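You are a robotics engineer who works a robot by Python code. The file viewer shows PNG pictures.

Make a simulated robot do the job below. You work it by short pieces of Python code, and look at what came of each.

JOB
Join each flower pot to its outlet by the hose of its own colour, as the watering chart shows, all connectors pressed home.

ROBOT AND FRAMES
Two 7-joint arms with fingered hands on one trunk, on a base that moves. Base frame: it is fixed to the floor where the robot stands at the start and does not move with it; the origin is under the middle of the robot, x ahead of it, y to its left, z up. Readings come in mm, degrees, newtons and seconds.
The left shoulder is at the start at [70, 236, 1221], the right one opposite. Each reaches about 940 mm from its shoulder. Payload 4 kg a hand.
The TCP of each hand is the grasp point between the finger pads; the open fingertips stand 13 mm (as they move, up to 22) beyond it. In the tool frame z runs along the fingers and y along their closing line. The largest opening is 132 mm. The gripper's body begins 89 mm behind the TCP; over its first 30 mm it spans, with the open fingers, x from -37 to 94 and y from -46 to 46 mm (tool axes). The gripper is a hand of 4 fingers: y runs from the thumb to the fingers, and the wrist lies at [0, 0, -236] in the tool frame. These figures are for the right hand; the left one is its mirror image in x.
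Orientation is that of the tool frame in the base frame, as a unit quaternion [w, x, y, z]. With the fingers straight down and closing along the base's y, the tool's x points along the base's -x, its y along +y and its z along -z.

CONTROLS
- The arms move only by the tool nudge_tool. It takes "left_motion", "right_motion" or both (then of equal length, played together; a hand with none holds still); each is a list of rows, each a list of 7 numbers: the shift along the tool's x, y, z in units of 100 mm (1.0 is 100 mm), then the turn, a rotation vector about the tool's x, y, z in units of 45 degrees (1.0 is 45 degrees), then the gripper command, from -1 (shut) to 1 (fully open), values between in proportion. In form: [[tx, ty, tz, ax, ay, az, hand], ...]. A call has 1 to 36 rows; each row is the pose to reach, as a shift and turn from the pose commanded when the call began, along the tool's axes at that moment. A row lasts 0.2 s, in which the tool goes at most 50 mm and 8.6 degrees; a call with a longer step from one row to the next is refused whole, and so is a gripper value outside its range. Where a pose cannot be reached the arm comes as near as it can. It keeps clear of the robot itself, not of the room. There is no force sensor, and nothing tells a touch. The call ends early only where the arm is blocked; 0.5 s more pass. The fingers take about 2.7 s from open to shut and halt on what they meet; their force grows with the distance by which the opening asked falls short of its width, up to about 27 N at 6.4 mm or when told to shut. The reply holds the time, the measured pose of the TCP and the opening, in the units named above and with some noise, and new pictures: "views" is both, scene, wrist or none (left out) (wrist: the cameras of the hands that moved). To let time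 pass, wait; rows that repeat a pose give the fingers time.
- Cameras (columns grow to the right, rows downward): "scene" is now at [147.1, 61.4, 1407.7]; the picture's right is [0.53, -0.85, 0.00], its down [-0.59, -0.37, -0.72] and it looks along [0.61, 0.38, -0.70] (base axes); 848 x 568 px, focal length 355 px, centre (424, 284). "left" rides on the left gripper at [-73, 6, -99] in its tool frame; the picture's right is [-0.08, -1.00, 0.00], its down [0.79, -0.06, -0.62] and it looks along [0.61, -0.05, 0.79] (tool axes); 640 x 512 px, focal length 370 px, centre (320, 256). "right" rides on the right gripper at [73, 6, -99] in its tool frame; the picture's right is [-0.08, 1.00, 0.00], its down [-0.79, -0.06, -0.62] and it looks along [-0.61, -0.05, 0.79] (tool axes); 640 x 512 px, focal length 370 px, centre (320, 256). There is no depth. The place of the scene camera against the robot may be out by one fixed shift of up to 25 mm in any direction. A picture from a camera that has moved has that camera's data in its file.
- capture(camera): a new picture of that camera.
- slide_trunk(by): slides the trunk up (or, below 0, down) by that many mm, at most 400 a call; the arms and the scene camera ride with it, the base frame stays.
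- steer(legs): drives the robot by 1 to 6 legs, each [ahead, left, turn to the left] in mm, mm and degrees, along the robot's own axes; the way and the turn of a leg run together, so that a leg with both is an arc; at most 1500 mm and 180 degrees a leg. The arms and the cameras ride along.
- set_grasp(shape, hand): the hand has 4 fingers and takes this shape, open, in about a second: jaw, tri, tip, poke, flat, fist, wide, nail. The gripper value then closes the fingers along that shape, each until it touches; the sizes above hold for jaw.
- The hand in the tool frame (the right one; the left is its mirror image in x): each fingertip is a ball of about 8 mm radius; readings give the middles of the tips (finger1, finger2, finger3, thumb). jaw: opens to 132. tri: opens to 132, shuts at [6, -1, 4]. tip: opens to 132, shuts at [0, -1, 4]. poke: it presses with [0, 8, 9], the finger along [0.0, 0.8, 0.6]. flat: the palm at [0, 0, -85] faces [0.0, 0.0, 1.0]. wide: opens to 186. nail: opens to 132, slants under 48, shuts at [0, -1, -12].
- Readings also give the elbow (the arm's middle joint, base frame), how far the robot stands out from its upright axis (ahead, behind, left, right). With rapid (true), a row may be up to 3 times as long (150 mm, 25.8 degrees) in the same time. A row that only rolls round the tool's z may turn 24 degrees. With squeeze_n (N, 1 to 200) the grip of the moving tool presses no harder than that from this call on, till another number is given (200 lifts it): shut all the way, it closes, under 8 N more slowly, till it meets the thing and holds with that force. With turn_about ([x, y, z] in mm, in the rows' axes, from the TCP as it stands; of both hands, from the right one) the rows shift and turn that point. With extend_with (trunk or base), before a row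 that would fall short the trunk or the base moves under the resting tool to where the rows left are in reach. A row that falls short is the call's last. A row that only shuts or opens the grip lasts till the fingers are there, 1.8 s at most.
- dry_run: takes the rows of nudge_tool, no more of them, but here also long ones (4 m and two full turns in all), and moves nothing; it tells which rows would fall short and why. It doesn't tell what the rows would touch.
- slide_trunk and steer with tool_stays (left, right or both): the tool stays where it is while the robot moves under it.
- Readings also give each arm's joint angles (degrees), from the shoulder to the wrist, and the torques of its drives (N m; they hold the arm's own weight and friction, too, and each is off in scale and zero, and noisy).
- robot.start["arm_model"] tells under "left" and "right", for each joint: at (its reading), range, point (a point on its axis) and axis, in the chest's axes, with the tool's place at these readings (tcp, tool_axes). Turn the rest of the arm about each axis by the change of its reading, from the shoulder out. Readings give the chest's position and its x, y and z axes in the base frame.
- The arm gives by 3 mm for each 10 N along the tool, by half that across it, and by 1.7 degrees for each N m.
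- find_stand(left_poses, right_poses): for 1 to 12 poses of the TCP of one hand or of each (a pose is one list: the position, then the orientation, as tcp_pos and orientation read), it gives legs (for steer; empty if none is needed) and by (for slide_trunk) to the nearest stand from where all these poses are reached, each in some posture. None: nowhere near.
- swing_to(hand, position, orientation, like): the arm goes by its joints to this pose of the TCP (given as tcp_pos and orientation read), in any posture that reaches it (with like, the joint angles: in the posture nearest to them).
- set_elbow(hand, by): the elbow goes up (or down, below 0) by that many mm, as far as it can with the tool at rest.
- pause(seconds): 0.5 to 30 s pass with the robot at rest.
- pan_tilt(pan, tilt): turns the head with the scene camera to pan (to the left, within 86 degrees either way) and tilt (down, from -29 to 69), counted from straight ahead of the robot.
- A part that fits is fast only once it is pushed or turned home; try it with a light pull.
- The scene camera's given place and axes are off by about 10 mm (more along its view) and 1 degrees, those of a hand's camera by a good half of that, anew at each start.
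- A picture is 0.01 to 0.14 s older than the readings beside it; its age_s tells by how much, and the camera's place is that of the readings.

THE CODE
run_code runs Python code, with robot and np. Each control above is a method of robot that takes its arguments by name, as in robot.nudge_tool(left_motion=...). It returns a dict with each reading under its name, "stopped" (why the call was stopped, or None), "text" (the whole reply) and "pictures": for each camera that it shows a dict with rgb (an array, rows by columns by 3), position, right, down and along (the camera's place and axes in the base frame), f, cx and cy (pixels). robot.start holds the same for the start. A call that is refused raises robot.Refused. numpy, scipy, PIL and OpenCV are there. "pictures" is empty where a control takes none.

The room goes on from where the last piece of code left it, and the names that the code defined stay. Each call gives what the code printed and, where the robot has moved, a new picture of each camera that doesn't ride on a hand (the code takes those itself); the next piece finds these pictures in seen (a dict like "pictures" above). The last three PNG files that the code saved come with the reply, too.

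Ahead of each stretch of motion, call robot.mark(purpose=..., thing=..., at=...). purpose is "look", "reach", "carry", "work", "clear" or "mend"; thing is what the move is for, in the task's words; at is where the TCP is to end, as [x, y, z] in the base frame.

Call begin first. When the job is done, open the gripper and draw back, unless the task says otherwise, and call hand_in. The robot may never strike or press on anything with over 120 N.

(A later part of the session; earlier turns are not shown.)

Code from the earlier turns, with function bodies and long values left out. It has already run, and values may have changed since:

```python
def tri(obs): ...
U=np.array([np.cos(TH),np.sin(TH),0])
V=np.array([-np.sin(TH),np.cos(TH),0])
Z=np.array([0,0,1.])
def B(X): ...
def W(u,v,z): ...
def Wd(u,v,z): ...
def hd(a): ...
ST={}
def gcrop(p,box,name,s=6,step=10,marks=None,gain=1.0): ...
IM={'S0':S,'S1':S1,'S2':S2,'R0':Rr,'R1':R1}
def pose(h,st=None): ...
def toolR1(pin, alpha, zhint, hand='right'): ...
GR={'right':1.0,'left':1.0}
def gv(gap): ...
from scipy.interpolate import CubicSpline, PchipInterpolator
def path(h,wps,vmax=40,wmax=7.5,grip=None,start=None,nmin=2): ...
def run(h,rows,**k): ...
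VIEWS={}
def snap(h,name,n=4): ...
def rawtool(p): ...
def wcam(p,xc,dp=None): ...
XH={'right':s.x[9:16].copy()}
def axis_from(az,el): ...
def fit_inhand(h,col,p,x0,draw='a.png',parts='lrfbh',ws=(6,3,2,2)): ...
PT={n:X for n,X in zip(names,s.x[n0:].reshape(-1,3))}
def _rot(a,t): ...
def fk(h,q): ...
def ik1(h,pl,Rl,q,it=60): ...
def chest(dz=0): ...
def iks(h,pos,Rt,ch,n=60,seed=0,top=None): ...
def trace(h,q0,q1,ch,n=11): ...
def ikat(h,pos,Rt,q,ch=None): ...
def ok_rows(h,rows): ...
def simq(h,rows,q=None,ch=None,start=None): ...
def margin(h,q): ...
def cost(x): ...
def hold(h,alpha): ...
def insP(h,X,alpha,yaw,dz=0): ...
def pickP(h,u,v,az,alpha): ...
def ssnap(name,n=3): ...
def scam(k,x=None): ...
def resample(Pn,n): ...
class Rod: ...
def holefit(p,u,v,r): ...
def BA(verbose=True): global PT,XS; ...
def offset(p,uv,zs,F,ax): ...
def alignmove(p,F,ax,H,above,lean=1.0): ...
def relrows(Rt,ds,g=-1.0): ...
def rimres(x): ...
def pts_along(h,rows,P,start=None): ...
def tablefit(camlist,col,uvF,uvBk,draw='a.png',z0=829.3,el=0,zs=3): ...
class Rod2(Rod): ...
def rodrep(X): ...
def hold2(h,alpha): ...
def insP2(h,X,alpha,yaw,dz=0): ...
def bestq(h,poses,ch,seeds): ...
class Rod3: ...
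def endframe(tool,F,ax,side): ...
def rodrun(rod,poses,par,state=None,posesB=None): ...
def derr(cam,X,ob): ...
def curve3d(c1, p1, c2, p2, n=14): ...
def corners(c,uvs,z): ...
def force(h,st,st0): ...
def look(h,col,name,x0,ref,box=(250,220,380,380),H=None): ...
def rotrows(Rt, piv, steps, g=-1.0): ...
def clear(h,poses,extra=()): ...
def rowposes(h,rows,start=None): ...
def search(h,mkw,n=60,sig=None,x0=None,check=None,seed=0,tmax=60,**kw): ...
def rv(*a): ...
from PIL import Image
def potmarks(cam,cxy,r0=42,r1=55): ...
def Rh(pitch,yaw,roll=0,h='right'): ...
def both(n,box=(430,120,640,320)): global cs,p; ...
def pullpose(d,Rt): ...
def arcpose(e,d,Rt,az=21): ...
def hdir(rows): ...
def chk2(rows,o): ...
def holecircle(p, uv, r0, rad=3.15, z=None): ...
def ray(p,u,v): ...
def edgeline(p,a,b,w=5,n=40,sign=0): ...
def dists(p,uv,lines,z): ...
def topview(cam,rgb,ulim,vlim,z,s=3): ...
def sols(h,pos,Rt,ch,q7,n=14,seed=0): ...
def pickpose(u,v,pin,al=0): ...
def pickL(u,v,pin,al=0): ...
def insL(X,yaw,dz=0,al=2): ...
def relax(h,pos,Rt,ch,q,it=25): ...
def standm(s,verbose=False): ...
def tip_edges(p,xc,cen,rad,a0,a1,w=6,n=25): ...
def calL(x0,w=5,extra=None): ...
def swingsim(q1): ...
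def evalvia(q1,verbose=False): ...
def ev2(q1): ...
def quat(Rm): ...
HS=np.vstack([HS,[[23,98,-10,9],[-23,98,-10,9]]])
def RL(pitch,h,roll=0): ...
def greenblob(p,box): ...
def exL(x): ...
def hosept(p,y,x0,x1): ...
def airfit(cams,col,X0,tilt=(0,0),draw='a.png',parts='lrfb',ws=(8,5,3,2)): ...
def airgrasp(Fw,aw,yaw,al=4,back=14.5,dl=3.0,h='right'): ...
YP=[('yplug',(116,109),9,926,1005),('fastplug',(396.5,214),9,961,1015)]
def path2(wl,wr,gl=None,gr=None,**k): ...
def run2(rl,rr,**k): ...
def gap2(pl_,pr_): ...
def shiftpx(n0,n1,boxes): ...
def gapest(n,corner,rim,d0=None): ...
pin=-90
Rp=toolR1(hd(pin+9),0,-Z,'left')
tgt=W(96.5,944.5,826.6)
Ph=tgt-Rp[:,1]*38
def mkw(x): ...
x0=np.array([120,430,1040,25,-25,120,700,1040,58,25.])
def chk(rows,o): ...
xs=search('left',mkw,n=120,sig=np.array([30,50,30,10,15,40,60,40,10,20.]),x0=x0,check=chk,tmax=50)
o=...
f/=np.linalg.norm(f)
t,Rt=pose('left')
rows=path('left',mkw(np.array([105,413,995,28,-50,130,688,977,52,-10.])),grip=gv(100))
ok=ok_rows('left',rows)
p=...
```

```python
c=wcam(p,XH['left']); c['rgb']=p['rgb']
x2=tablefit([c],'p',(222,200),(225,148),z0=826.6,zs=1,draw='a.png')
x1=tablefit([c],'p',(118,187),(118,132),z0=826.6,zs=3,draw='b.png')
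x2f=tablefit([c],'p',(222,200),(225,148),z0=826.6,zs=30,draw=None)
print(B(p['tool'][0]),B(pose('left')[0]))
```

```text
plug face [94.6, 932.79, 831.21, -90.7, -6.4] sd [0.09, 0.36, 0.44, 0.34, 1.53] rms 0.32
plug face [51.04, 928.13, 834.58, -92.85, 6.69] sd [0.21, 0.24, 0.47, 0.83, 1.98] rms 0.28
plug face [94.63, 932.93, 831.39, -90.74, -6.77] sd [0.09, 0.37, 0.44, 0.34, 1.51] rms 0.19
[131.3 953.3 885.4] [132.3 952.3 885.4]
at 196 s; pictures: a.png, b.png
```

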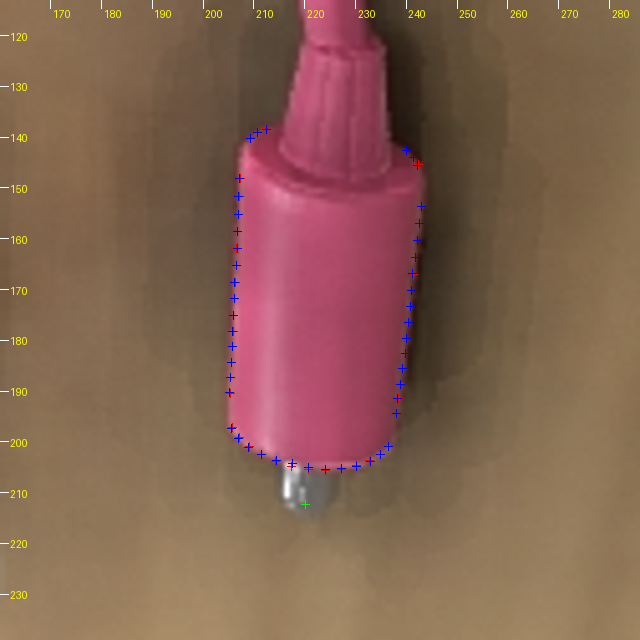

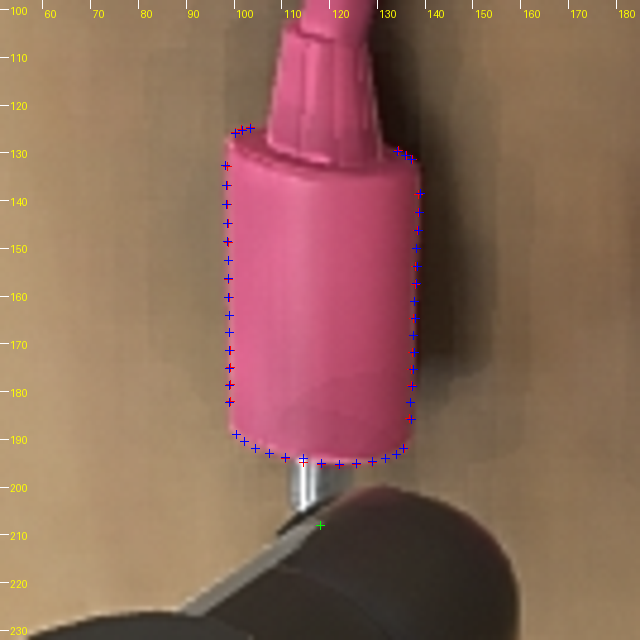

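```python
cs=ssnap('S86',4); cs72=scam('S72'); cs72['rgb']=IM['S72']['rgb']
gcrop(IM['S72'],(180,420,240,480),'c.png',15)
for nm,a,b in [('p2 tip',(229.3,434.3),(220.3,211.5)),('p2 relief end',(192.5,439.3),(227.5,121)),('p1 relief end',(183,469.8),(120,104))]:
    X,e=tri([(cs72,*a),(c,*b)]); print(nm,B(X),np.round(e,2))
xj=tablefit([cs72,c],'p',(222,200),(225,148),z0=827,zs=30,draw='a.png')
xk=tablefit([c],'p',(222,200),(225,148),z0=827,zs=.05,draw='b.png')
print([k for k in VIEWS])
```

```text
p2 tip [ 95.  920.2 827.1] [1.4 1.4]
p2 relief end [ 94.7 965.7 829.4] [1.1 1.1]
p1 relief end [ 52.1 962.2 827.6] [0.5 0.5]
plug face [94.45, 931.5, 830.2, -89.77, -0.4] sd [0.08, 0.09, 0.22, 0.35, 1.01] rms 0.45
plug face [93.98, 929.95, 827.04, -90.06, -3.37] sd [0.13, 0.39, 0.07, 0.76, 3.52] rms 0.28
['R0', 'R1', 'R2', 'R1t', 'R3', 'R4', 'R5', 'R6', 'R7', 'R8', 'R9', 'R10', 'R11', 'R12', 'R13', 'R14', 'R15', 'R16', 'R17', 'R18', 'R19', 'R20', 'L20', 'R21', 'R22', 'R23', 'R24', 'R25', 'R26', 'R27', 'R28', 'R29', 'R30', 'R31', 'R32', 'R33', 'R34', 'R35', 'R36', 'L36', 'R37', 'R38', 'R39', 'R40', 'R41', 'R42', 'R43', 'R44', 'R45', 'R46', 'R47', 'R48', 'R49', 'R50', 'R51', 'R52', 'L53', 'L54', 'L55', 'L56', 'L57', 'L58', 'L59', 'R60', 'R61', 'R62', 'R63', 'R64', 'R65', 'R66', 'R67', 'R68', 'R69', 'R70', 'L70', 'R71', 'L72', 'R72', 'L73', 'L74', 'L75', 'L76', 'L77', 'L78', 'L79', 'L80', 'L81', 'L82', 'L83', 'L84', 'L85', 'L86']
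at 196 s; pictures: c.png, a.png, b.png
```

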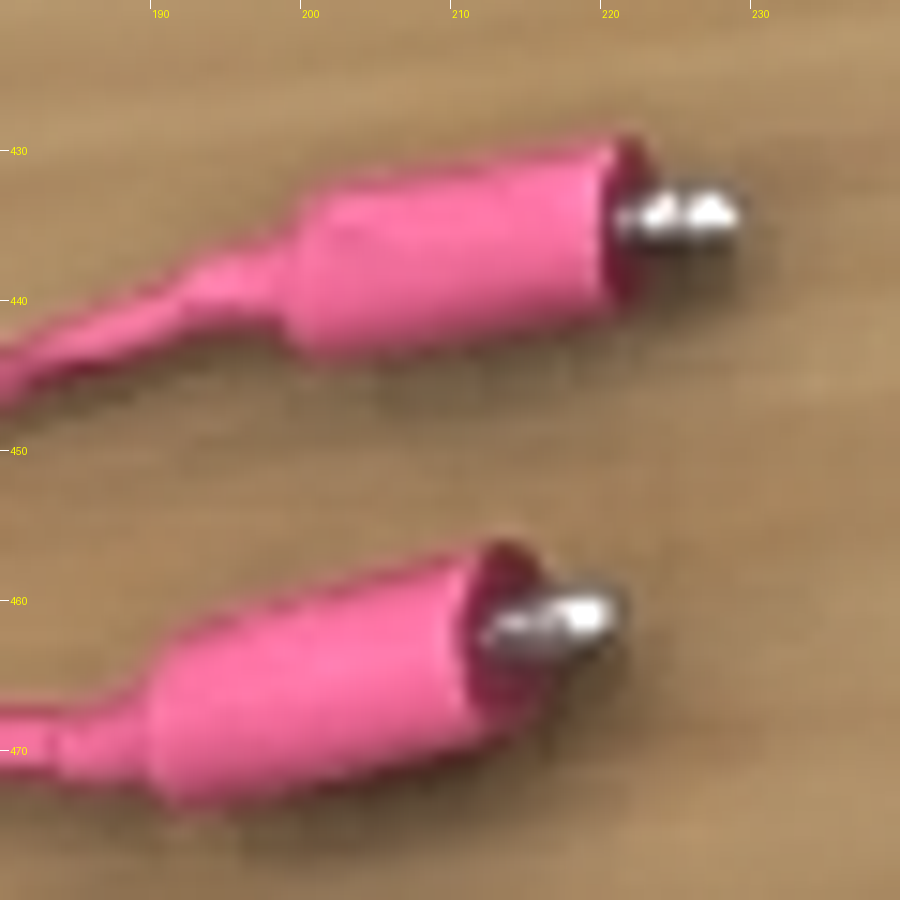

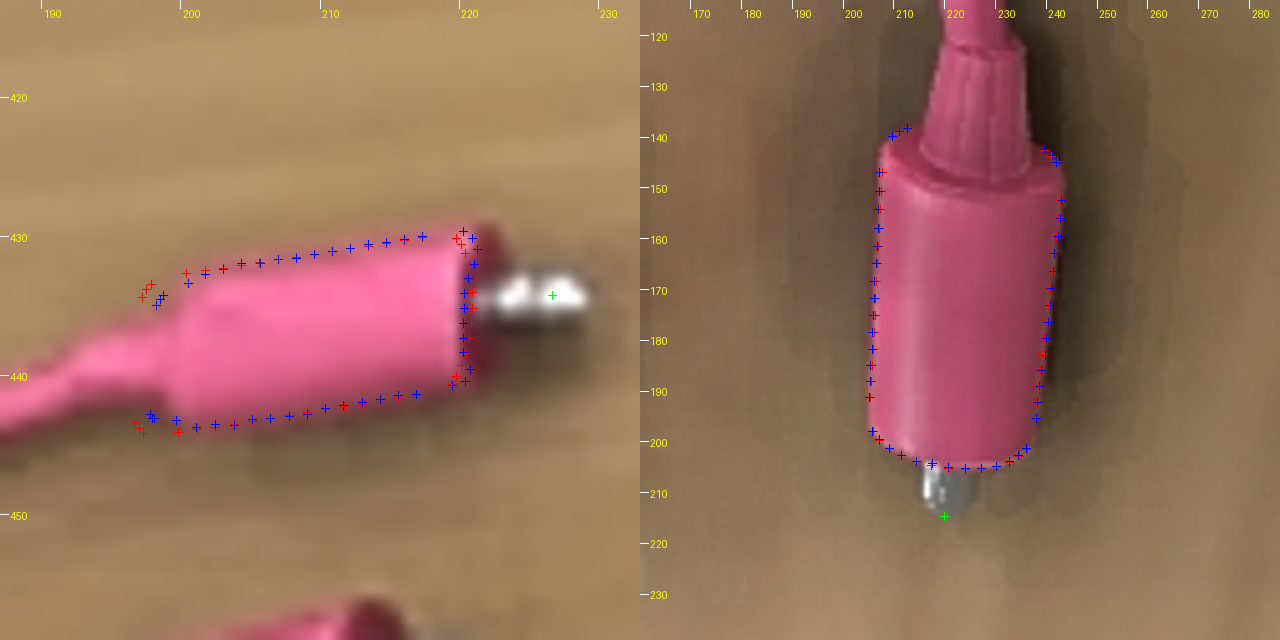

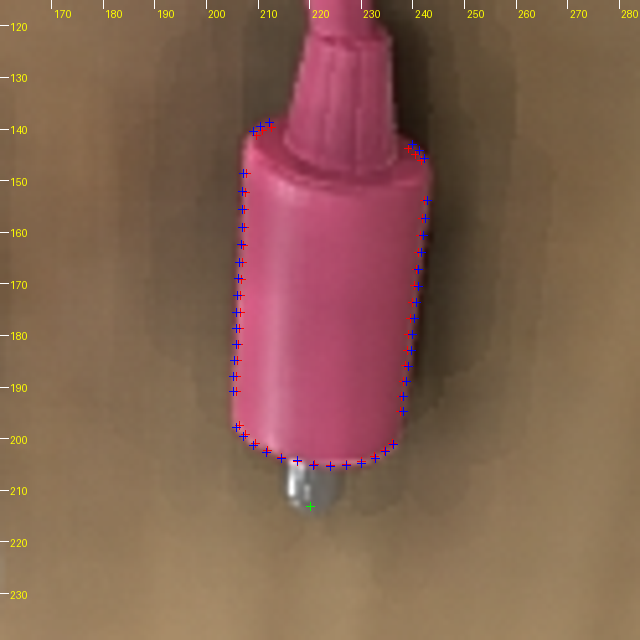

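```python
for k in ['L53','L54','L55','L56','L57']:
    v=VIEWS[k]; 
    if 'tool' not in v: continue
    t,Rt=v['tool']; print(k,B(t),B(v['st']['left_tcp_pos']),'x',np.round([Rt[:,0]@U,Rt[:,0]@V,Rt[2,0]],2),v['st']['left_finger_gap'],v['st']['left_fingertips'],v['st']['left_joint torques'])
im=Image.new('RGB',(1280,1024))
for i,k in enumerate(['L54','L55','L56','L57']): im.paste(Image.fromarray(VIEWS[k]['rgb']),((i%2)*640,(i//2)*512))
im.save('a.png')
```

```text
L54 [221.6 989.3 884.7] [221.6 989.  885. ] x [ 0.7 -0.7  0. ] 99.4 [[-22.7, 97.6, -9.0], [0.2, 57.9, 4.8], [23.2, 98.3, -9.0], [0.3, -60.8, 3.7]] [19.22, -5.66, 5.87, -4.16, -0.15, 0.32, 0.01]
L55 [219.8 989.6 836.6] [219.9 989.6 836.6] x [ 0.7 -0.7  0. ] 66.5 [[-23.4, 101.0, -11.0], [0.7, 38.1, 0.5], [23.4, 99.6, -9.3], [0.7, -42.6, 0.8]] [19.73, -5.67, 6.51, -3.79, -0.21, 0.29, 0.05]
L56 [209.9 979.  820.6] [210.  979.2 820.6] x [ 0.7 -0.7  0. ] 30.7 [[-23.4, 101.0, -11.0], [-0.2, 22.0, -11.6], [23.2, 98.5, -7.5], [0.4, -23.1, -11.8]] [19.63, -5.1, 6.63, -3.38, -0.25, 0.42, 0.02]
L57 [206.4 977.1 821.3] [206.8 976.7 821.4] x [ 0.7 -0.7  0. ] 8.6 [[-23.2, 93.4, -5.1], [-0.1, 10.5, -10.9], [23.2, 93.9, -4.7], [-0.7, -16.1, -13.2]] [19.2, -5.82, 6.23, -3.35, -0.33, -0.01, -0.03]
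at 196 s; pictures: a.png
```

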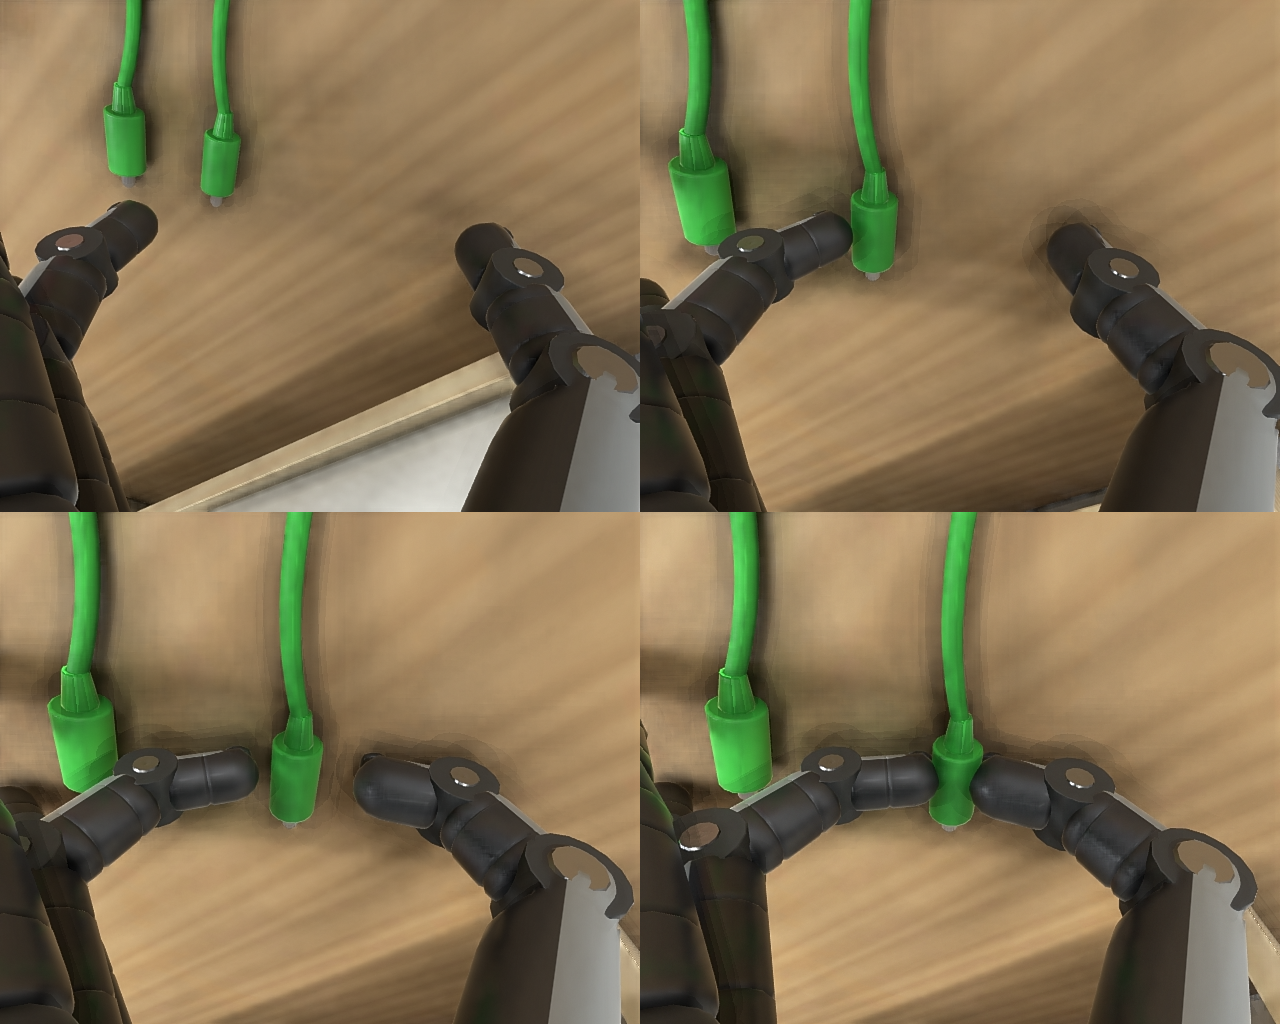

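```python
def intool(k,col,uvF,uvB,zs=.05,z0=826.6):
    v=VIEWS[k]; c=wcam(v,XH['left']); c['rgb']=v['rgb']; x=tablefit([c],col,uvF,uvB,z0=z0,zs=zs,draw=None); t,Rt=v['tool']
    Fw=W(*x[:3]); a=axis_from(x[3],x[4]); print(k,'face in tool',(Rt.T@(Fw-t)).round(1),'mid',(Rt.T@(Fw-a*14-t)).round(1),'axis',(Rt.T@a).round(2)); return Fw,a
intool('L54','g',(218,193),(222,136)); intool('L54','g',(218,193),(222,136),zs=30); intool('L54','g',(127,173),(124,112))
intool('L55','g',(233,266),(235,200)); intool('L56','g',(293,303),(298,230))
Fw,aw=intool('L86','p',(222,200),(225,148)); intool('L86','p',(118,187),(118,132),z0=829)
```

```text
plug face [200.15, 950.48, 826.63, -56.75, -3.26] sd [0.18, 0.25, 0.06, 0.57, 2.56] rms 0.17
L54 face in tool [13.  42.2 58.2] mid [-0.7 39.6 57.4] axis [1.  0.2 0.1]
plug face [199.62, 951.88, 828.96, -57.12, -4.75] sd [0.16, 0.31, 0.41, 0.37, 1.65] rms 0.15
L54 face in tool [11.6 41.6 55.9] mid [-2.  38.9 54.7] axis [1.  0.2 0.1]
plug face [167.47, 928.53, 826.64, -57.56, -3.71] sd [0.17, 0.25, 0.07, 1.07, 2.35] rms 0.2
L54 face in tool [ 6.2 80.9 58.3] mid [-7.5 78.2 57.4] axis [1.  0.2 0.1]
plug face [211.21, 960.35, 826.95, -50.63, -0.95] sd [0.25, 0.39, 0.4, 0.44, 1.95] rms 0.55
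L55 face in tool [15.1 26.5  9.8] mid [ 1.2 25.4  9.5] axis [1.  0.1 0. ]
plug face [216.32, 965.99, 828.28, -48.19, -2.59] sd [0.2, 0.22, 0.22, 0.21, 0.91] rms 1.96
L56 face in tool [13.9  4.4 -7.6] mid [-0.1  3.9 -8.3] axis [1.  0.  0.1]
plug face [93.9, 929.69, 826.64, -90.11, -3.34] sd [0.14, 0.41, 0.07, 0.79, 3.62] rms 0.29
L86 face in tool [17.5 40.7 58.6] mid [ 3.7 38.5 57.8] axis [1.  0.2 0.1]
plug face [48.79, 925.44, 829.05, -94.86, -0.28] sd [0.16, 0.55, 0.09, 1.97, 4.37] rms 0.38
L86 face in tool [14.6 86.  56.1] mid [ 1.  82.6 56.1] axis [1.  0.2 0. ]
at 196 s; pictures: none, as the robot has not moved
```

```python
t,Rt=pose('left'); dz=835.8-885.4; dx=Rt[:,0]*3.0
robot.mark(purpose='reach',thing='pink hose connector',at=[float(v) for v in t+dx+Z*(dz-16.8)+Rt[:,1]*14.5])
rows=relrows(Rt,[dx*.6+Z*dz*.25,dx+Z*dz*.6,dx+Z*dz*.88,dx+Z*dz],gv(100))
for g in (92,82,73,66): rows+=relrows(Rt,[dx+Z*dz],gv(g))
print(ok_rows('left',rows))
run('left',rows,squeeze_n=8)
p=snap('left','L87',1); p['tool']=rawtool(p); Image.fromarray(p['rgb']).save('a.png'); print(B(p['tool'][0]))
```

```text
(True, 'every row is in reach')
t 200.5 stopped None tcp [131.2 947.2 834.7] z [0.002, 0.001, -1.0] gap 66.5 
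 q [139.9, 47.4, -139.1, 106.1, -72.9, 27.5, -17.5] elbow [ -82.5 1143.3 1199.5] chest [-443.5  743.2 1023.8] 
 tips [[-23.0, 101.5, -11.2], [0.8, 39.9, 0.3], [22.5, 102.7, -12.2], [0.0, -43.1, 0.1]] 
 tau [16.41, -6.03, 6.83, -3.25, -0.22, 0.31, 0.07]
[131.2 947.3 835.2]
at 200 s; pictures: scene, a.png
```

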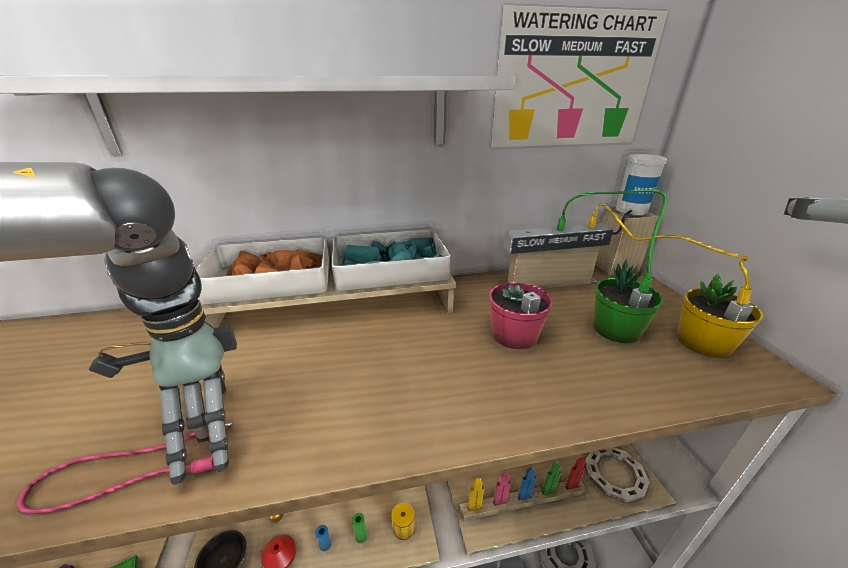

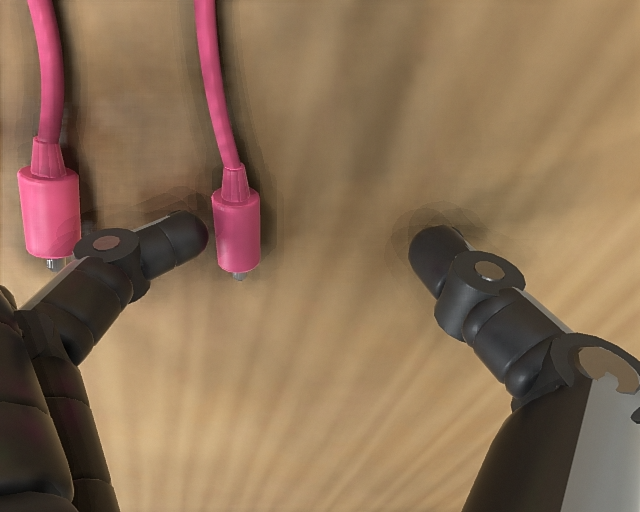

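```python
t,Rt=pose('left'); k=16.0/16.8
rows=[]
for g,dz_,dy_ in [(66,-3,0),(60,-6,0),(54,-10,0),(48,-14.3,0),(40,-16.8,4),(32,-16.8,9.5),(26,-16.8,14.5)]:
    rows+=relrows(Rt,[Z*dz_*k+Rt[:,1]*dy_],gv(g))
run('left',rows)
p=snap('left','L88',1); p['tool']=rawtool(p); Image.fromarray(p['rgb']).save('b.png'); print(B(p['tool'][0]))
```

```text
t 202.4 stopped None tcp [117.  945.9 819.5] z [0.002, 0.001, -1.0] gap 30.7 
 q [140.0, 48.8, -139.9, 110.2, -71.2, 25.4, -14.5] elbow [ -82.6 1152.2 1193.9] chest [-443.6  743.3 1023.3] 
 tips [[-23.6, 99.9, -10.7], [0.4, 22.0, -11.0], [22.5, 102.7, -12.2], [-0.4, -22.8, -11.6]] 
 tau [15.92, -6.88, 6.96, -3.38, -0.27, 0.39, -0.06]
[116.9 946.4 819.7]
at 202 s; pictures: scene, b.png
```

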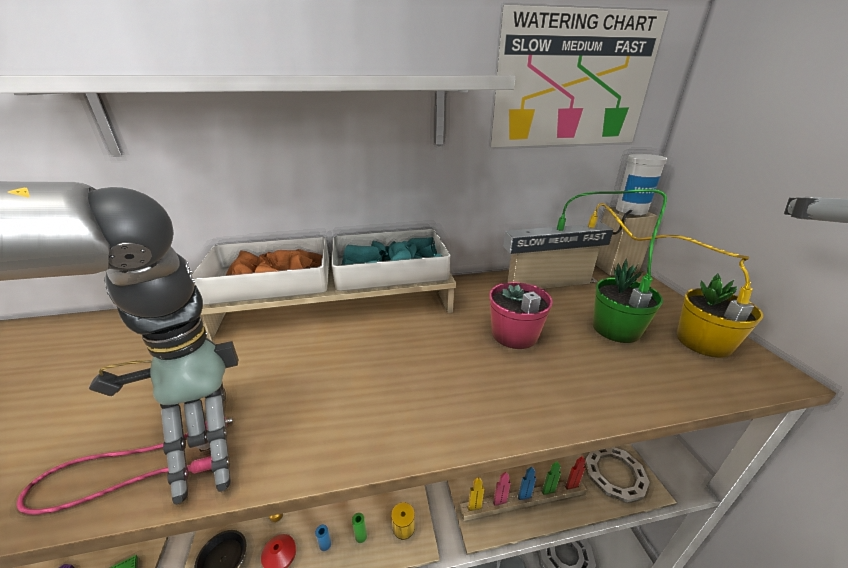

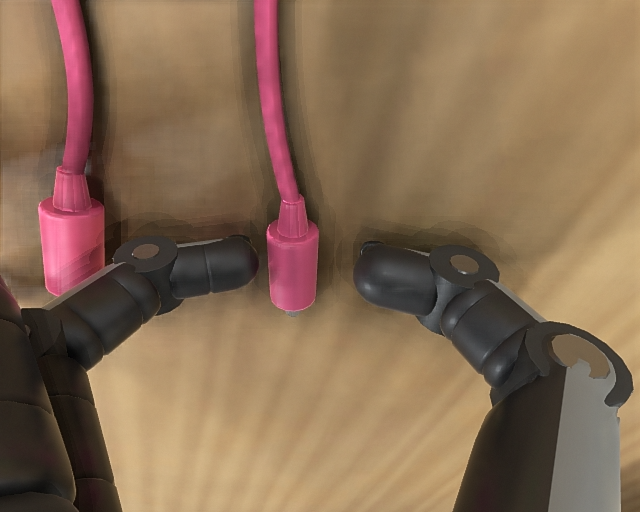

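```python
x,F,ax=fit_inhand('left','p',p,[14,4.5,-8,3,0],ws=(8,5,3,2))
x_,F_,ax_=fit_inhand('left','g',VIEWS['L56'],[14,4.5,-8,3,0],ws=(8,5,3,2),draw='b.png')
x_,F_,ax_=fit_inhand('left','g',VIEWS['L57'],[14,-2,-8,3,0],ws=(8,5,3,2),draw=None)
```

```text
in hand: F,alpha,beta [11.76, 3.9, -9.95, 2.82, -2.34] sd [0.31, 0.04, 0.22, 0.93, 0.15] rms 0.2 | pinch 11.6 behind face, axis offset [0.17, 5.87, 1.48] pin tip [21.74, 3.49, -9.46]
in hand: F,alpha,beta [13.35, 4.37, -8.25, 2.7, 2.08] sd [0.32, 0.04, 0.23, 0.97, 0.14] rms 0.19 | pinch 13.7 behind face, axis offset [-0.34, 5.37, 3.11] pin tip [23.33, 4.74, -7.78]
in hand: F,alpha,beta [14.18, -2.04, -8.54, 1.61, 0.55] sd [0.37, 0.04, 0.25, 1.15, 0.17] rms 0.24 | pinch 14.3 behind face, axis offset [-0.08, -0.68, 3.06] pin tip [24.17, -1.94, -8.26]
at 202 s; pictures: a.png, b.png
```

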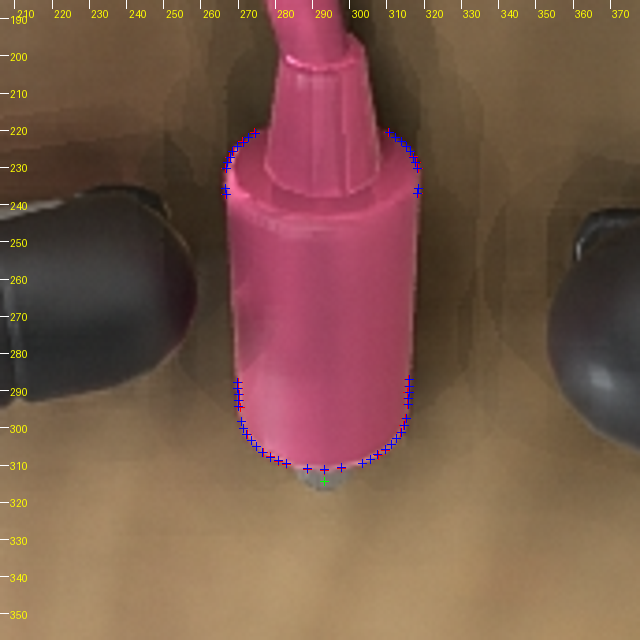

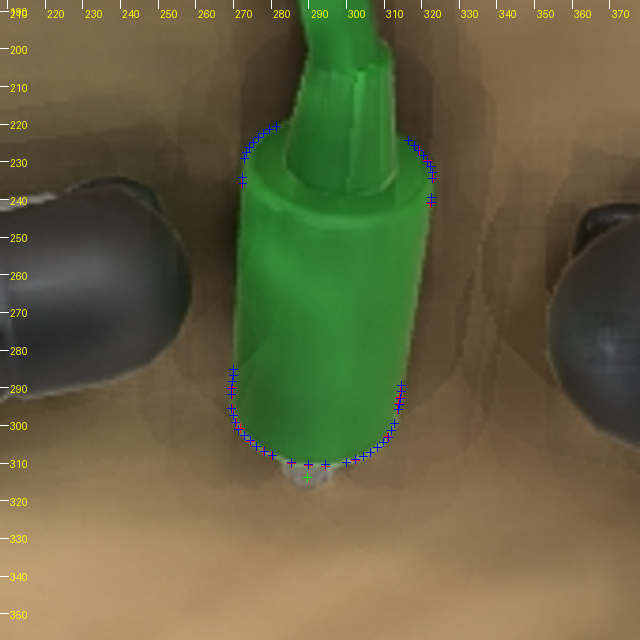

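```python
t,Rt=pose('left'); d=Rt[:,0]*-1.7+Rt[:,1]*4.5+Z*0.3
rows=relrows(Rt,[d*.6],gv(22))+relrows(Rt,[d],gv(17))+relrows(Rt,[d],-1.0)
run('left',rows,squeeze_n=8)
p=snap('left','L89',1); p['tool']=rawtool(p); Image.fromarray(p['rgb']).save('b.png'); print(B(p['tool'][0]))
x,F,ax=fit_inhand('left','p',p,[14,-2,-9,2,0],ws=(8,5,3,2))
```

```text
t 204.6 stopped None tcp [112.5 948.1 819.3] z [-0.007, -0.001, -1.0] gap 9.7 
 q [140.3, 49.1, -139.9, 110.6, -71.6, 25.8, -14.5] elbow [ -87.4 1151.6 1194.7] chest [-442.9  744.3 1023.3] 
 tips [[-22.8, 94.9, -6.5], [0.2, 11.2, -11.6], [22.9, 94.6, -6.1], [0.6, -15.9, -13.3]] 
 tau [14.71, -6.8, 6.34, -3.64, -0.09, -0.26, 0.01]
[112.1 947.4 819.8]
in hand: F,alpha,beta [13.05, -2.44, -10.86, 2.63, -2.07] sd [0.33, 0.04, 0.23, 0.97, 0.14] rms 0.19 | pinch 13.1 behind face, axis offset [-0.04, -0.46, 0.54] pin tip [23.04, -2.8, -10.4]
at 205 s; pictures: scene, b.png, a.png
```

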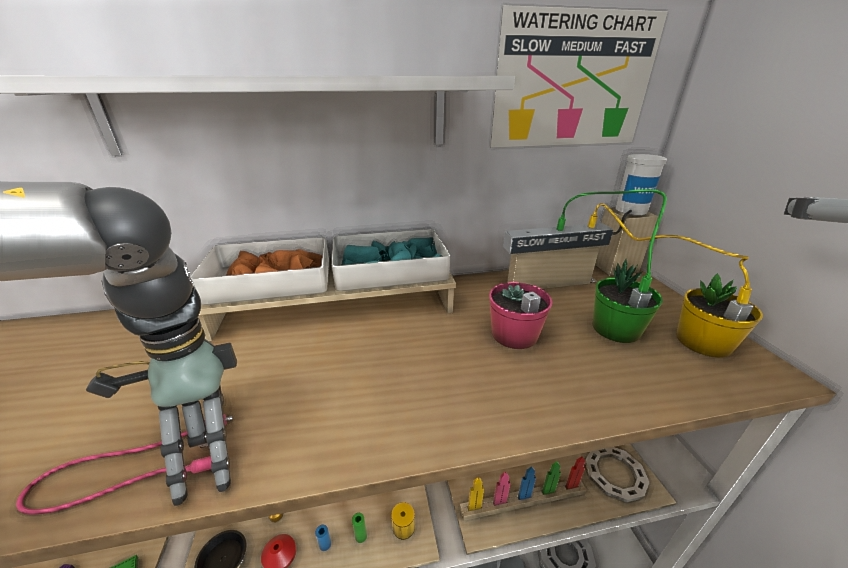

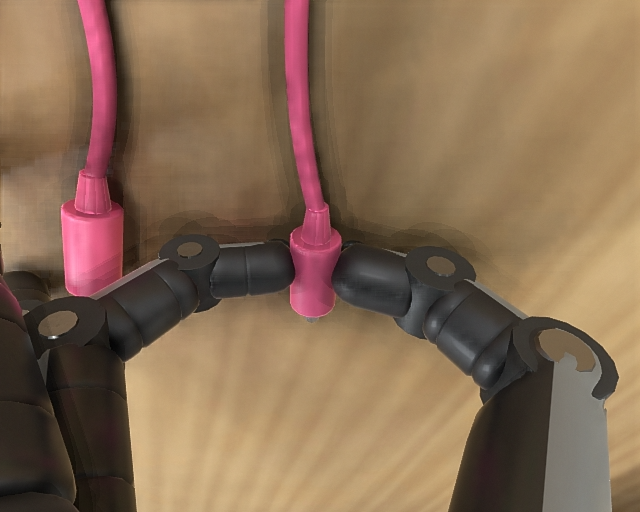

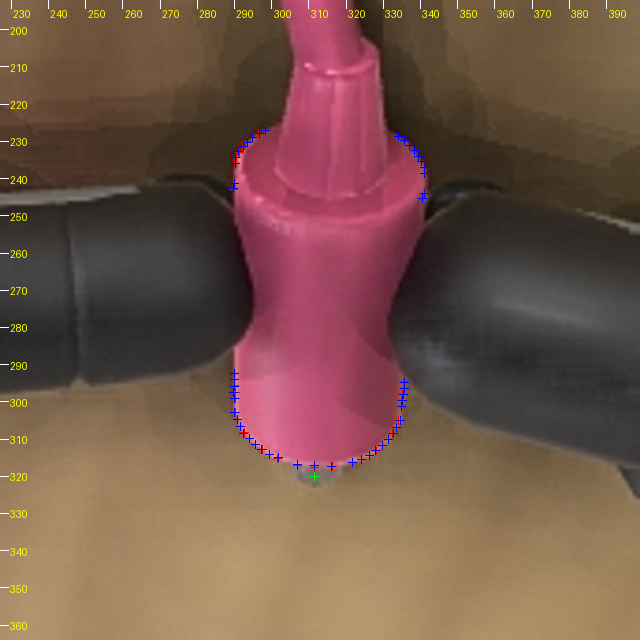

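```python
xl,Fl,al=x,F,ax
pr=snap('right','R89',2); pr['tool']=rawtool(pr); cr=wcam(pr,XH['right'])
cs=ssnap('S89',3)
gcrop(pr,(0,0,420,400),'a.png',2.4,step=20); gcrop(IM['S89'],(540,170,780,330),'b.png',4.5,step=10)
for k in ['L58','L59','R60','R61','R62','R63','R64']:
    v=VIEWS[k]; h=v['hand']; t,Rt=v['tool']; zz=Rt[:,2]; print(k,B(t),'heading',round(np.degrees(np.arctan2(zz@V,zz@U))),'pitch',round(np.degrees(-np.arcsin(zz[2]))),v['st'][h+'_joint angles'],v['st']['t'])
```

```text
L58 [229.3 836.2 869.5] heading -81 pitch 90 [127.5, 23.4, -133.7, 73.9, -74.3, 39.7, -18.4] 141.0
L59 [ 104.4  591.1 1299.6] heading -36 pitch 31 [157.0, 19.2, -99.5, 85.5, -67.2, 16.0, -121.0] 146.4
R60 [ 137.7  361.9 1029.1] heading -12 pitch 2 [130.3, 59.0, -129.1, 130.5, -12.2, -60.3, -150.1] 152.5
R61 [ 217.4  350.4 1017.6] heading -13 pitch 4 [122.7, 49.9, -124.1, 114.8, -14.1, -54.0, -139.8] 158.2
R62 [ 216.8  350.4 1020.4] heading -13 pitch 4 [122.9, 49.9, -123.7, 115.0, -15.0, -53.9, -139.3] 160.3
R63 [ 403.1  284.4 1008.5] heading -33 pitch 3 [106.3, 16.8, -118.5, 57.0, -26.2, -47.2, -136.2] 162.6
R64 [401.1 282.3 988.3] heading -33 pitch 3 [105.1, 17.1, -119.8, 57.8, -24.6, -48.2, -135.6] 163.8
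at 205 s; pictures: a.png, b.png
```

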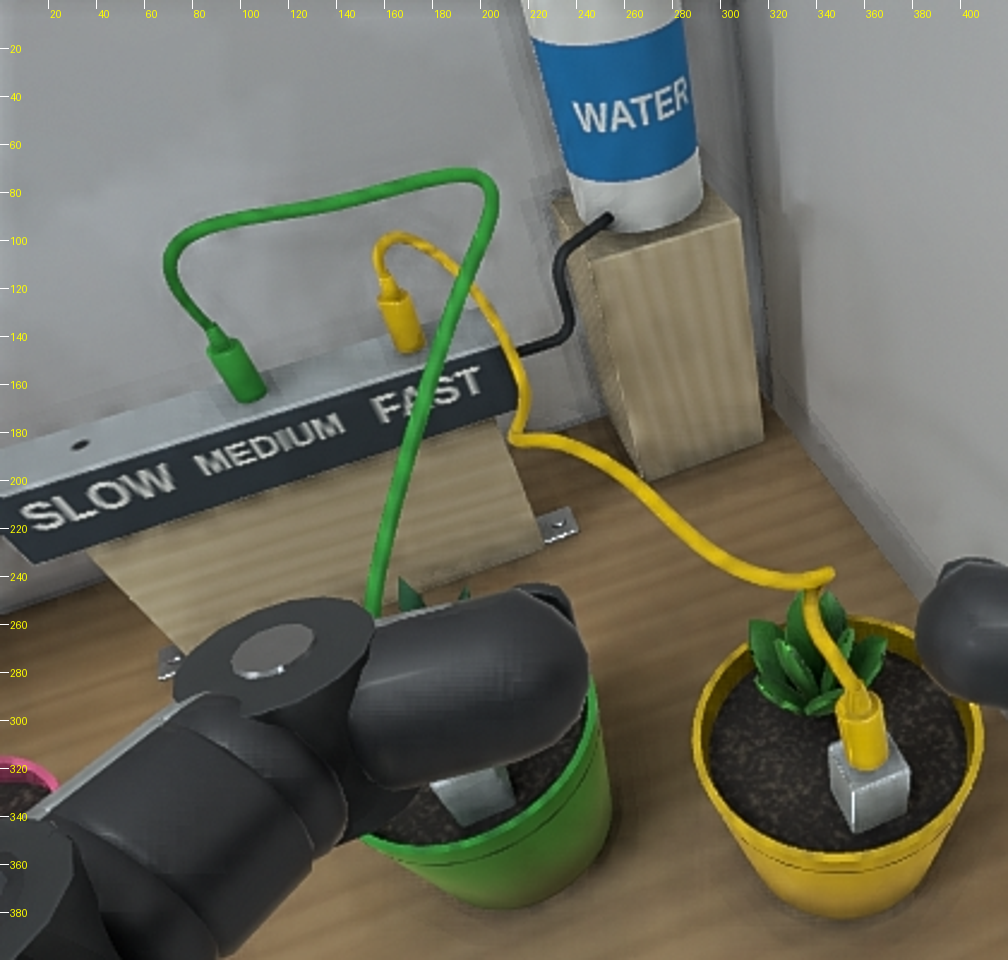

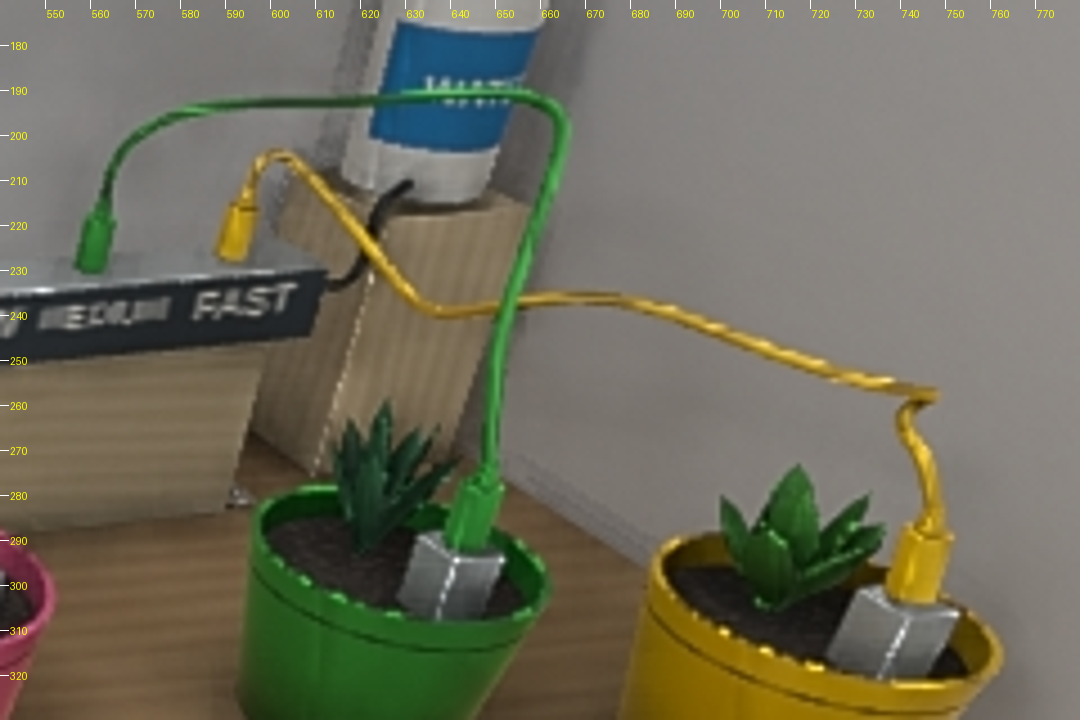

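```python
def dens(P_,n=300):
    P_=np.array(P_,float); s=np.r_[0,np.cumsum(np.linalg.norm(np.diff(P_,axis=0),axis=1))]; return PchipInterpolator(s,P_)(np.linspace(0,s[-1],n))
A_=dens([(89,137),(76,121),(71,108),(78,96),(100,90),(130,85),(160,79),(185,73),(199,73),(205,83),(200,103),(186,140),(172,185),(161,225),(155,256)],22)
B_=dens([(562.5,215),(564.5,207),(570,200),(580,195),(600,192.5),(630,191.5),(655,191),(663,194),(665,199),(660,215),(653,238),(650,255),(648.5,274)],200)
E=np.zeros((len(A_),len(B_))); XX=np.zeros((len(A_),len(B_),3))
for i,a in enumerate(A_):
    for j,b in enumerate(B_):
        X,e=tri([(cr,*a),(cs,*b)]); E[i,j]=e[0]; XX[i,j]=X
D=np.zeros_like(E); D[0]=E[0]**2+np.linalg.norm(XX[0]-W(395,291,997),axis=1)**2*.1; bp=np.zeros(E.shape,int)
for i in range(1,len(A_)):
    for j in range(len(B_)):
        c_=D[i-1,:j+1]+np.linalg.norm(XX[i-1,:j+1]-XX[i,j],axis=1)**2*.01; k=np.argmin(c_); D[i,j]=c_[k]+E[i,j]**2; bp[i,j]=k
j=np.argmin(D[-1]); GH=[]
for i in range(len(A_)-1,-1,-1): GH.append(XX[i,j]); e=E[i,j]; print(B(XX[i,j]),round(e,1)); j=bp[i,j]
GH=dens([W(183,244,926),W(182,242,960)]+GH+[W(395.5,291,961)],90); print(np.linalg.norm(np.diff(GH,axis=0),axis=1).sum())
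def hosegap(h,poses,HP):
    S_=HS*([1,1,1,1] if h=='right' else [-1,1,1,1]); return [round(float((np.linalg.norm((t+S_[:,:3]@Rm.T)[:,None]-HP[None],axis=2)-S_[:,3:4]-3).min())) for t,Rm in poses]
```

```text
[193.1 245.3 991.8] 0.2
[201.6 238.9 999.5] 0.1
[ 210.2  232.1 1006.1] 0.2
[ 218.4  224.8 1013.8] 0.3
[ 226.7  217.1 1020.4] 0.1
[ 234.7  209.3 1027.3] 0.1
[ 242.8  201.4 1034.2] 0.2
[ 250.9  193.2 1041.1] 0.3
[ 258.8  184.4 1048.1] 0.1
[ 268.1  175.6 1054.6] 0.2
[ 281.9  166.9 1059.4] 0.2
[ 305.8  164.4 1061.9] 0.6
[ 322.2  176.9 1058.5] 1.1
[ 332.3  191.4 1055.4] 0.5
[ 339.8  206.4 1053.3] 0.0
[ 347.7  221.5 1051.3] 0.1
[ 358.   237.2 1048.6] 0.0
[ 366.   253.  1046.3] 0.4
[ 374.8  270.1 1042.4] 1.1
[ 383.7  286.  1030.6] 0.4
[ 392.6  291.1 1011.8] 0.5
[396.9 289.8 993.9] 0.6
455.2081111200431
at 205 s; pictures: none, as the robot has not moved
```

```python
t,Rt=pose('left')
PLw,RLw=W(110,445,1298),RL(23,-45)
def mkw(x): return [(t+Z*45,Rt),(W(x[0],x[1],x[2]),RL(x[3],x[4])),(W(x[5],x[6],x[7]),RL(x[8],x[9])),(PLw,RLw)]
x0=np.array([120,860,1060,72,58,115,700,1240,45,-5.])
def chk(rows,o):
    P_=rowposes('left',rows); c=clear('left',P_[4:],YP); pen=sum(max(0,22-v[0]) for v in c.values())*1.0
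    b=np.array([B(a[0]) for a in P_]); pen+=np.clip(b[:,0]-150,0,None).max()*.1+np.clip(90-b[:,0],0,None).max()*.1
    pen+=np.clip(np.interp(b[:,1],[450,650,800,950],[1270,1230,1080,780])-b[:,2],0,None).max()*.1
    return pen
rows=path('left',mkw(x0)); o=simq('left',rows); print(len(rows),[round(margin('left',a[0])) for a in o],o[-1][0].round(),clear('left',rowposes('left',rows)[4:],YP),ok_rows('left',rows))
xs=search('left',mkw,n=100,sig=np.array([15,40,40,10,15,15,50,30,10,15.]),x0=x0,check=chk,tmax=40)
rows=path('left',mkw(xs)); o=simq('left',rows); print(len(rows),[round(margin('left',a[0])) for a in o])
for hdg in (-15,-25,-35):
    Pg=W(190,420,1030); Pw=Pg-hd(hdg)*90
    rr=path('right',[(W(70,300,1085),Rh(8,(hdg-22)/2)),(Pw,Rh(3,hdg))]); o=simq('right',rr); P_=rowposes('right',rr)
    print(hdg,B(Pw),len(rr),[round(margin('right',a[0])) for a in o],o[-1][0].round(),clear('right',P_,YP),min(hosegap('right',P_,GH)),ok_rows('right',rr)[0])
for hdg in (-30,-35,-40,-45):
    Ps,Rs=insP('right',PT['slow']+Wd(2,.7,0),3,hdg); print('slow',hdg,clear('right',[(Ps,Rs)],YP+[('medplug',(395.5,291),9,961,1000)]),hosegap('right',[(Ps,Rs)],GH),relax('right',Ps,Rs,chest(),[105,17,-120,58,-25,-48,-136]))
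for hdg in (-20,-30,-40):
    Ps,Rs=insP('left',PT['psock'],1,hdg); print('pot',hdg,clear('left',[(Ps,Rs)],YP),hosegap('left',[(Ps,Rs)],GH),relax('left',Ps,Rs,chest(),[104,-19,-120,60,-8,-43,-138]))
```

```text
25 [9, 7, 4, 3, 3, 2, 2, 1, 2, 3, 3, 2, 0, 0, 0, 0, 0, 1, 4, 7, 11, 14, 17, 19, 19] [ 151.    6. -102.   75.  -51.    9. -121.] {} (True, 'every row is in reach')
33.8 [99.0, 845.0, 998.0, 78.0, 38.0, 136.0, 765.0, 1134.0, 60.0, 3.0] 26 True  min margin 5 [ 151.    6. -102.   75.  -51.   10. -121.]
26 [9, 7, 5, 5, 6, 6, 7, 8, 8, 9, 9, 9, 8, 7, 6, 5, 5, 6, 8, 10, 12, 14, 16, 18, 19, 19]
-15 [ 103.1  443.3 1030. ] 10 [22, 19, 15, 12, 9, 8, 7, 3, 2, 5] [ 143.   18. -132.  136.  -79.  -59.  -56.] {} 133 True
-25 [ 108.4  458.  1030. ] 10 [22, 18, 14, 12, 6, 1, 2, 3, 4, 5] [ 152.   -8. -140.  130.  -79.  -40.  -33.] {} 144 True
-35 [ 116.3  471.6 1030. ] 11 [22, 18, 15, 7, 0, 1, 2, 3, 3, 3, 3] [ 151.  -17. -138.  122.  -81.  -25.  -30.] {} 152 False
slow -30 {'ppot sock': (19, 18), 'ppot plant': (15, 13), 'manif': (0, 8), 'medplug': (8, 7)} [14] (np.float64(32.15918988082636), array([ 101.8,   13. , -114.8,   59. ,  -23.8,  -52.9, -138.3]), array([-122. ,  361.7, 1080.2]))
slow -35 {'ppot plant': (16, 13), 'manif': (5, 3), 'medplug': (15, 7)} [20] (np.float64(32.39826557428253), array([ 100.1,    9.4, -111.9,   53.7,  -29.1,  -56.1, -136.6]), array([-112.5,  382.6, 1072.1]))
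slow -40 {'ppot plant': (17, 13), 'manif': (5, 3), 'medplug': (21, 7)} [27] (np.float64(28.553167833220915), array([  97.8,    5.6, -108.2,   47.2,  -32.1,  -59.4, -137.4]), array([-103.9,  405.2, 1060.8]))
slow -45 {'ppot plant': (20, 13), 'manif': (5, 3)} [33] (np.float64(24.640166797606597), array([  95.1,    1.6, -103.3,   39.8,  -31.1,  -63.1, -142.5]), array([ -97. ,  428.8, 1046.5]))
pot -20 {'ppot': (13, 8), 'ppot sock': (7, 3), 'ppot plant': (18, 0)} [133] (np.float64(17.988330170149894), array([  98.9,    1.1, -104.8,   88.4,  -37.7,  -77. , -127.2]), array([   9.2,  842.3, 1070.2]))
pot -30 {'ppot': (10, 8), 'ppot sock': (7, 3), 'ppot plant': (15, 0)} [145] (np.float64(27.352642175402124), array([ 106.3,    5.7, -116.8,   94.8,  -14.8,  -67.6, -136.9]), array([  10.5,  872.9, 1108.4]))
pot -40 {'ppot': (7, 8), 'ppot sock': (6, 3), 'ppot plant': (13, 0)} [151] (np.float64(20.960347106061988), array([ 110.1,    8.9, -126. ,   97.1,    6.5,  -57.2, -147.9]), array([  10.3,  896. , 1126.1]))
at 205 s; pictures: scene
```

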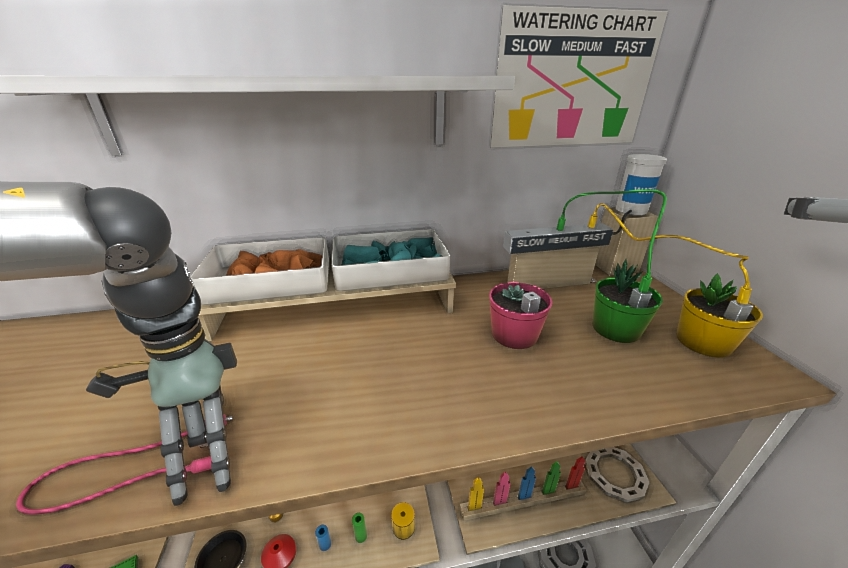

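```python
for Pw,hdg,pit in [((135,395,1035),-14,3),((150,395,1035),-14,3),((150,395,1035),-8,3),((150,380,1035),-12,3),((160,400,1035),-12,3),((150,395,1035),-14,0)]:
  for mid in [(90,290,1075),(70,300,1070)]:
    rr=path('right',[(W(*mid),Rh(6,hdg-2)),(W(*Pw),Rh(pit,hdg))],nmin=26); o=simq('right',rr); P_=rowposes('right',rr)
    print(Pw,hdg,pit,mid,min(round(margin('right',a[0])) for a in o),o[-1][0].round(),clear('right',P_,YP),min(hosegap('right',P_,GH)))
```

```text
(135, 395, 1035) -14 3 (90, 290, 1075) 12 [ 117.   53. -106.  130.  -46.  -65. -127.] {} 91
(135, 395, 1035) -14 3 (70, 300, 1070) 8 [ 118.   53. -106.  130.  -46.  -65. -127.] {} 94
(150, 395, 1035) -14 3 (90, 290, 1075) 12 [ 117.   52. -107.  128.  -41.  -65. -131.] {} 83
(150, 395, 1035) -14 3 (70, 300, 1070) 8 [ 117.   52. -107.  128.  -41.  -65. -131.] {} 84
(150, 395, 1035) -8 3 (90, 290, 1075) 13 [ 115.   59. -109.  129.  -19.  -57. -153.] {} 76
(150, 395, 1035) -8 3 (70, 300, 1070) 8 [ 115.   59. -109.  129.  -19.  -57. -153.] {} 76
(150, 380, 1035) -12 3 (90, 290, 1075) 12 [ 116.   58. -109.  128.  -26.  -61. -147.] {} 71
(150, 380, 1035) -12 3 (70, 300, 1070) 8 [ 116.   58. -109.  128.  -26.  -61. -146.] {} 71
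(160, 400, 1035) -12 3 (90, 290, 1075) 12 [ 116.   53. -108.  126.  -32.  -63. -140.] {} 78
(160, 400, 1035) -12 3 (70, 300, 1070) 8 [ 116.   53. -108.  126.  -32.  -63. -140.] {} 78
(150, 395, 1035) -14 0 (90, 290, 1075) 12 [ 117.   54. -112.  129.  -22.  -68. -146.] {} 82
(150, 395, 1035) -14 0 (70, 300, 1070) 8 [ 118.   54. -113.  129.  -23.  -68. -145.] {} 83
at 205 s; pictures: none, as the robot has not moved
```

```python
t,Rt=pose('left')
PLw,RLw=W(135,425,1298),RL(23,-45)
wl=[(t+Z*45,Rt),(W(102,845,1000),RL(78,38)),(W(128,765,1136),RL(60,3)),(W(118,560,1275),RL(33,-35)),(PLw,RLw)]
wr=[(W(90,290,1075),Rh(6,-16)),(W(140,395,1035),Rh(3,-14))]
rl,rr=path2(wl,wr)
rl=[[0]*6+[-1.0],[0,0,-0.05,0,0,0,-1.0]]+rl; rr=[[0]*6+[GR['right']]]*2+rr
o=simq('left',rl); print(len(rl),[round(margin('left',a[0])) for a in o],clear('left',rowposes('left',rl)[6:],YP)); print(gap2(rowposes('left',rl),rowposes('right',rr)))
print([B(a[0]).round().tolist() for a in rowposes('left',rl)])
d=robot.dry_run(left_motion=rl,right_motion=rr)['text'].split('\n')[0]; print(d)
```

```text
29 [10, 9, 8, 6, 5, 5, 6, 6, 7, 8, 8, 9, 9, 9, 8, 7, 6, 5, 4, 4, 5, 7, 9, 12, 14, 17, 19, 21, 22] {}
[650, 650, 646, 637, 619, 597, 572, 546, 520, 493, 469, 447, 418, 390, 365, 342, 321, 301, 282, 266, 254, 239, 217, 197, 176, 163, 158, 160, 161]
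[[112.0, 948.0, 819.0], [113.0, 948.0, 824.0], [112.0, 948.0, 832.0], [112.0, 948.0, 862.0], [112.0, 946.0, 886.0], [111.0, 939.0, 905.0], [110.0, 928.0, 921.0], [108.0, 915.0, 934.0], [106.0, 900.0, 947.0], [104.0, 884.0, 960.0], [103.0, 868.0, 974.0], [102.0, 852.0, 990.0], [103.0, 839.0, 1010.0], [107.0, 826.0, 1034.0], [114.0, 812.0, 1060.0], [121.0, 798.0, 1087.0], [126.0, 782.0, 1114.0], [128.0, 762.0, 1139.0], [127.0, 738.0, 1164.0], [125.0, 709.0, 1190.0], [123.0, 679.0, 1214.0], [121.0, 646.0, 1235.0], [119.0, 612.0, 1255.0], [118.0, 576.0, 1270.0], [119.0, 539.0, 1280.0], [122.0, 502.0, 1289.0], [128.0, 463.0, 1295.0], [133.0, 435.0, 1298.0], [135.0, 425.0, 1298.0]]
every row is in reach
at 205 s; pictures: scene
```

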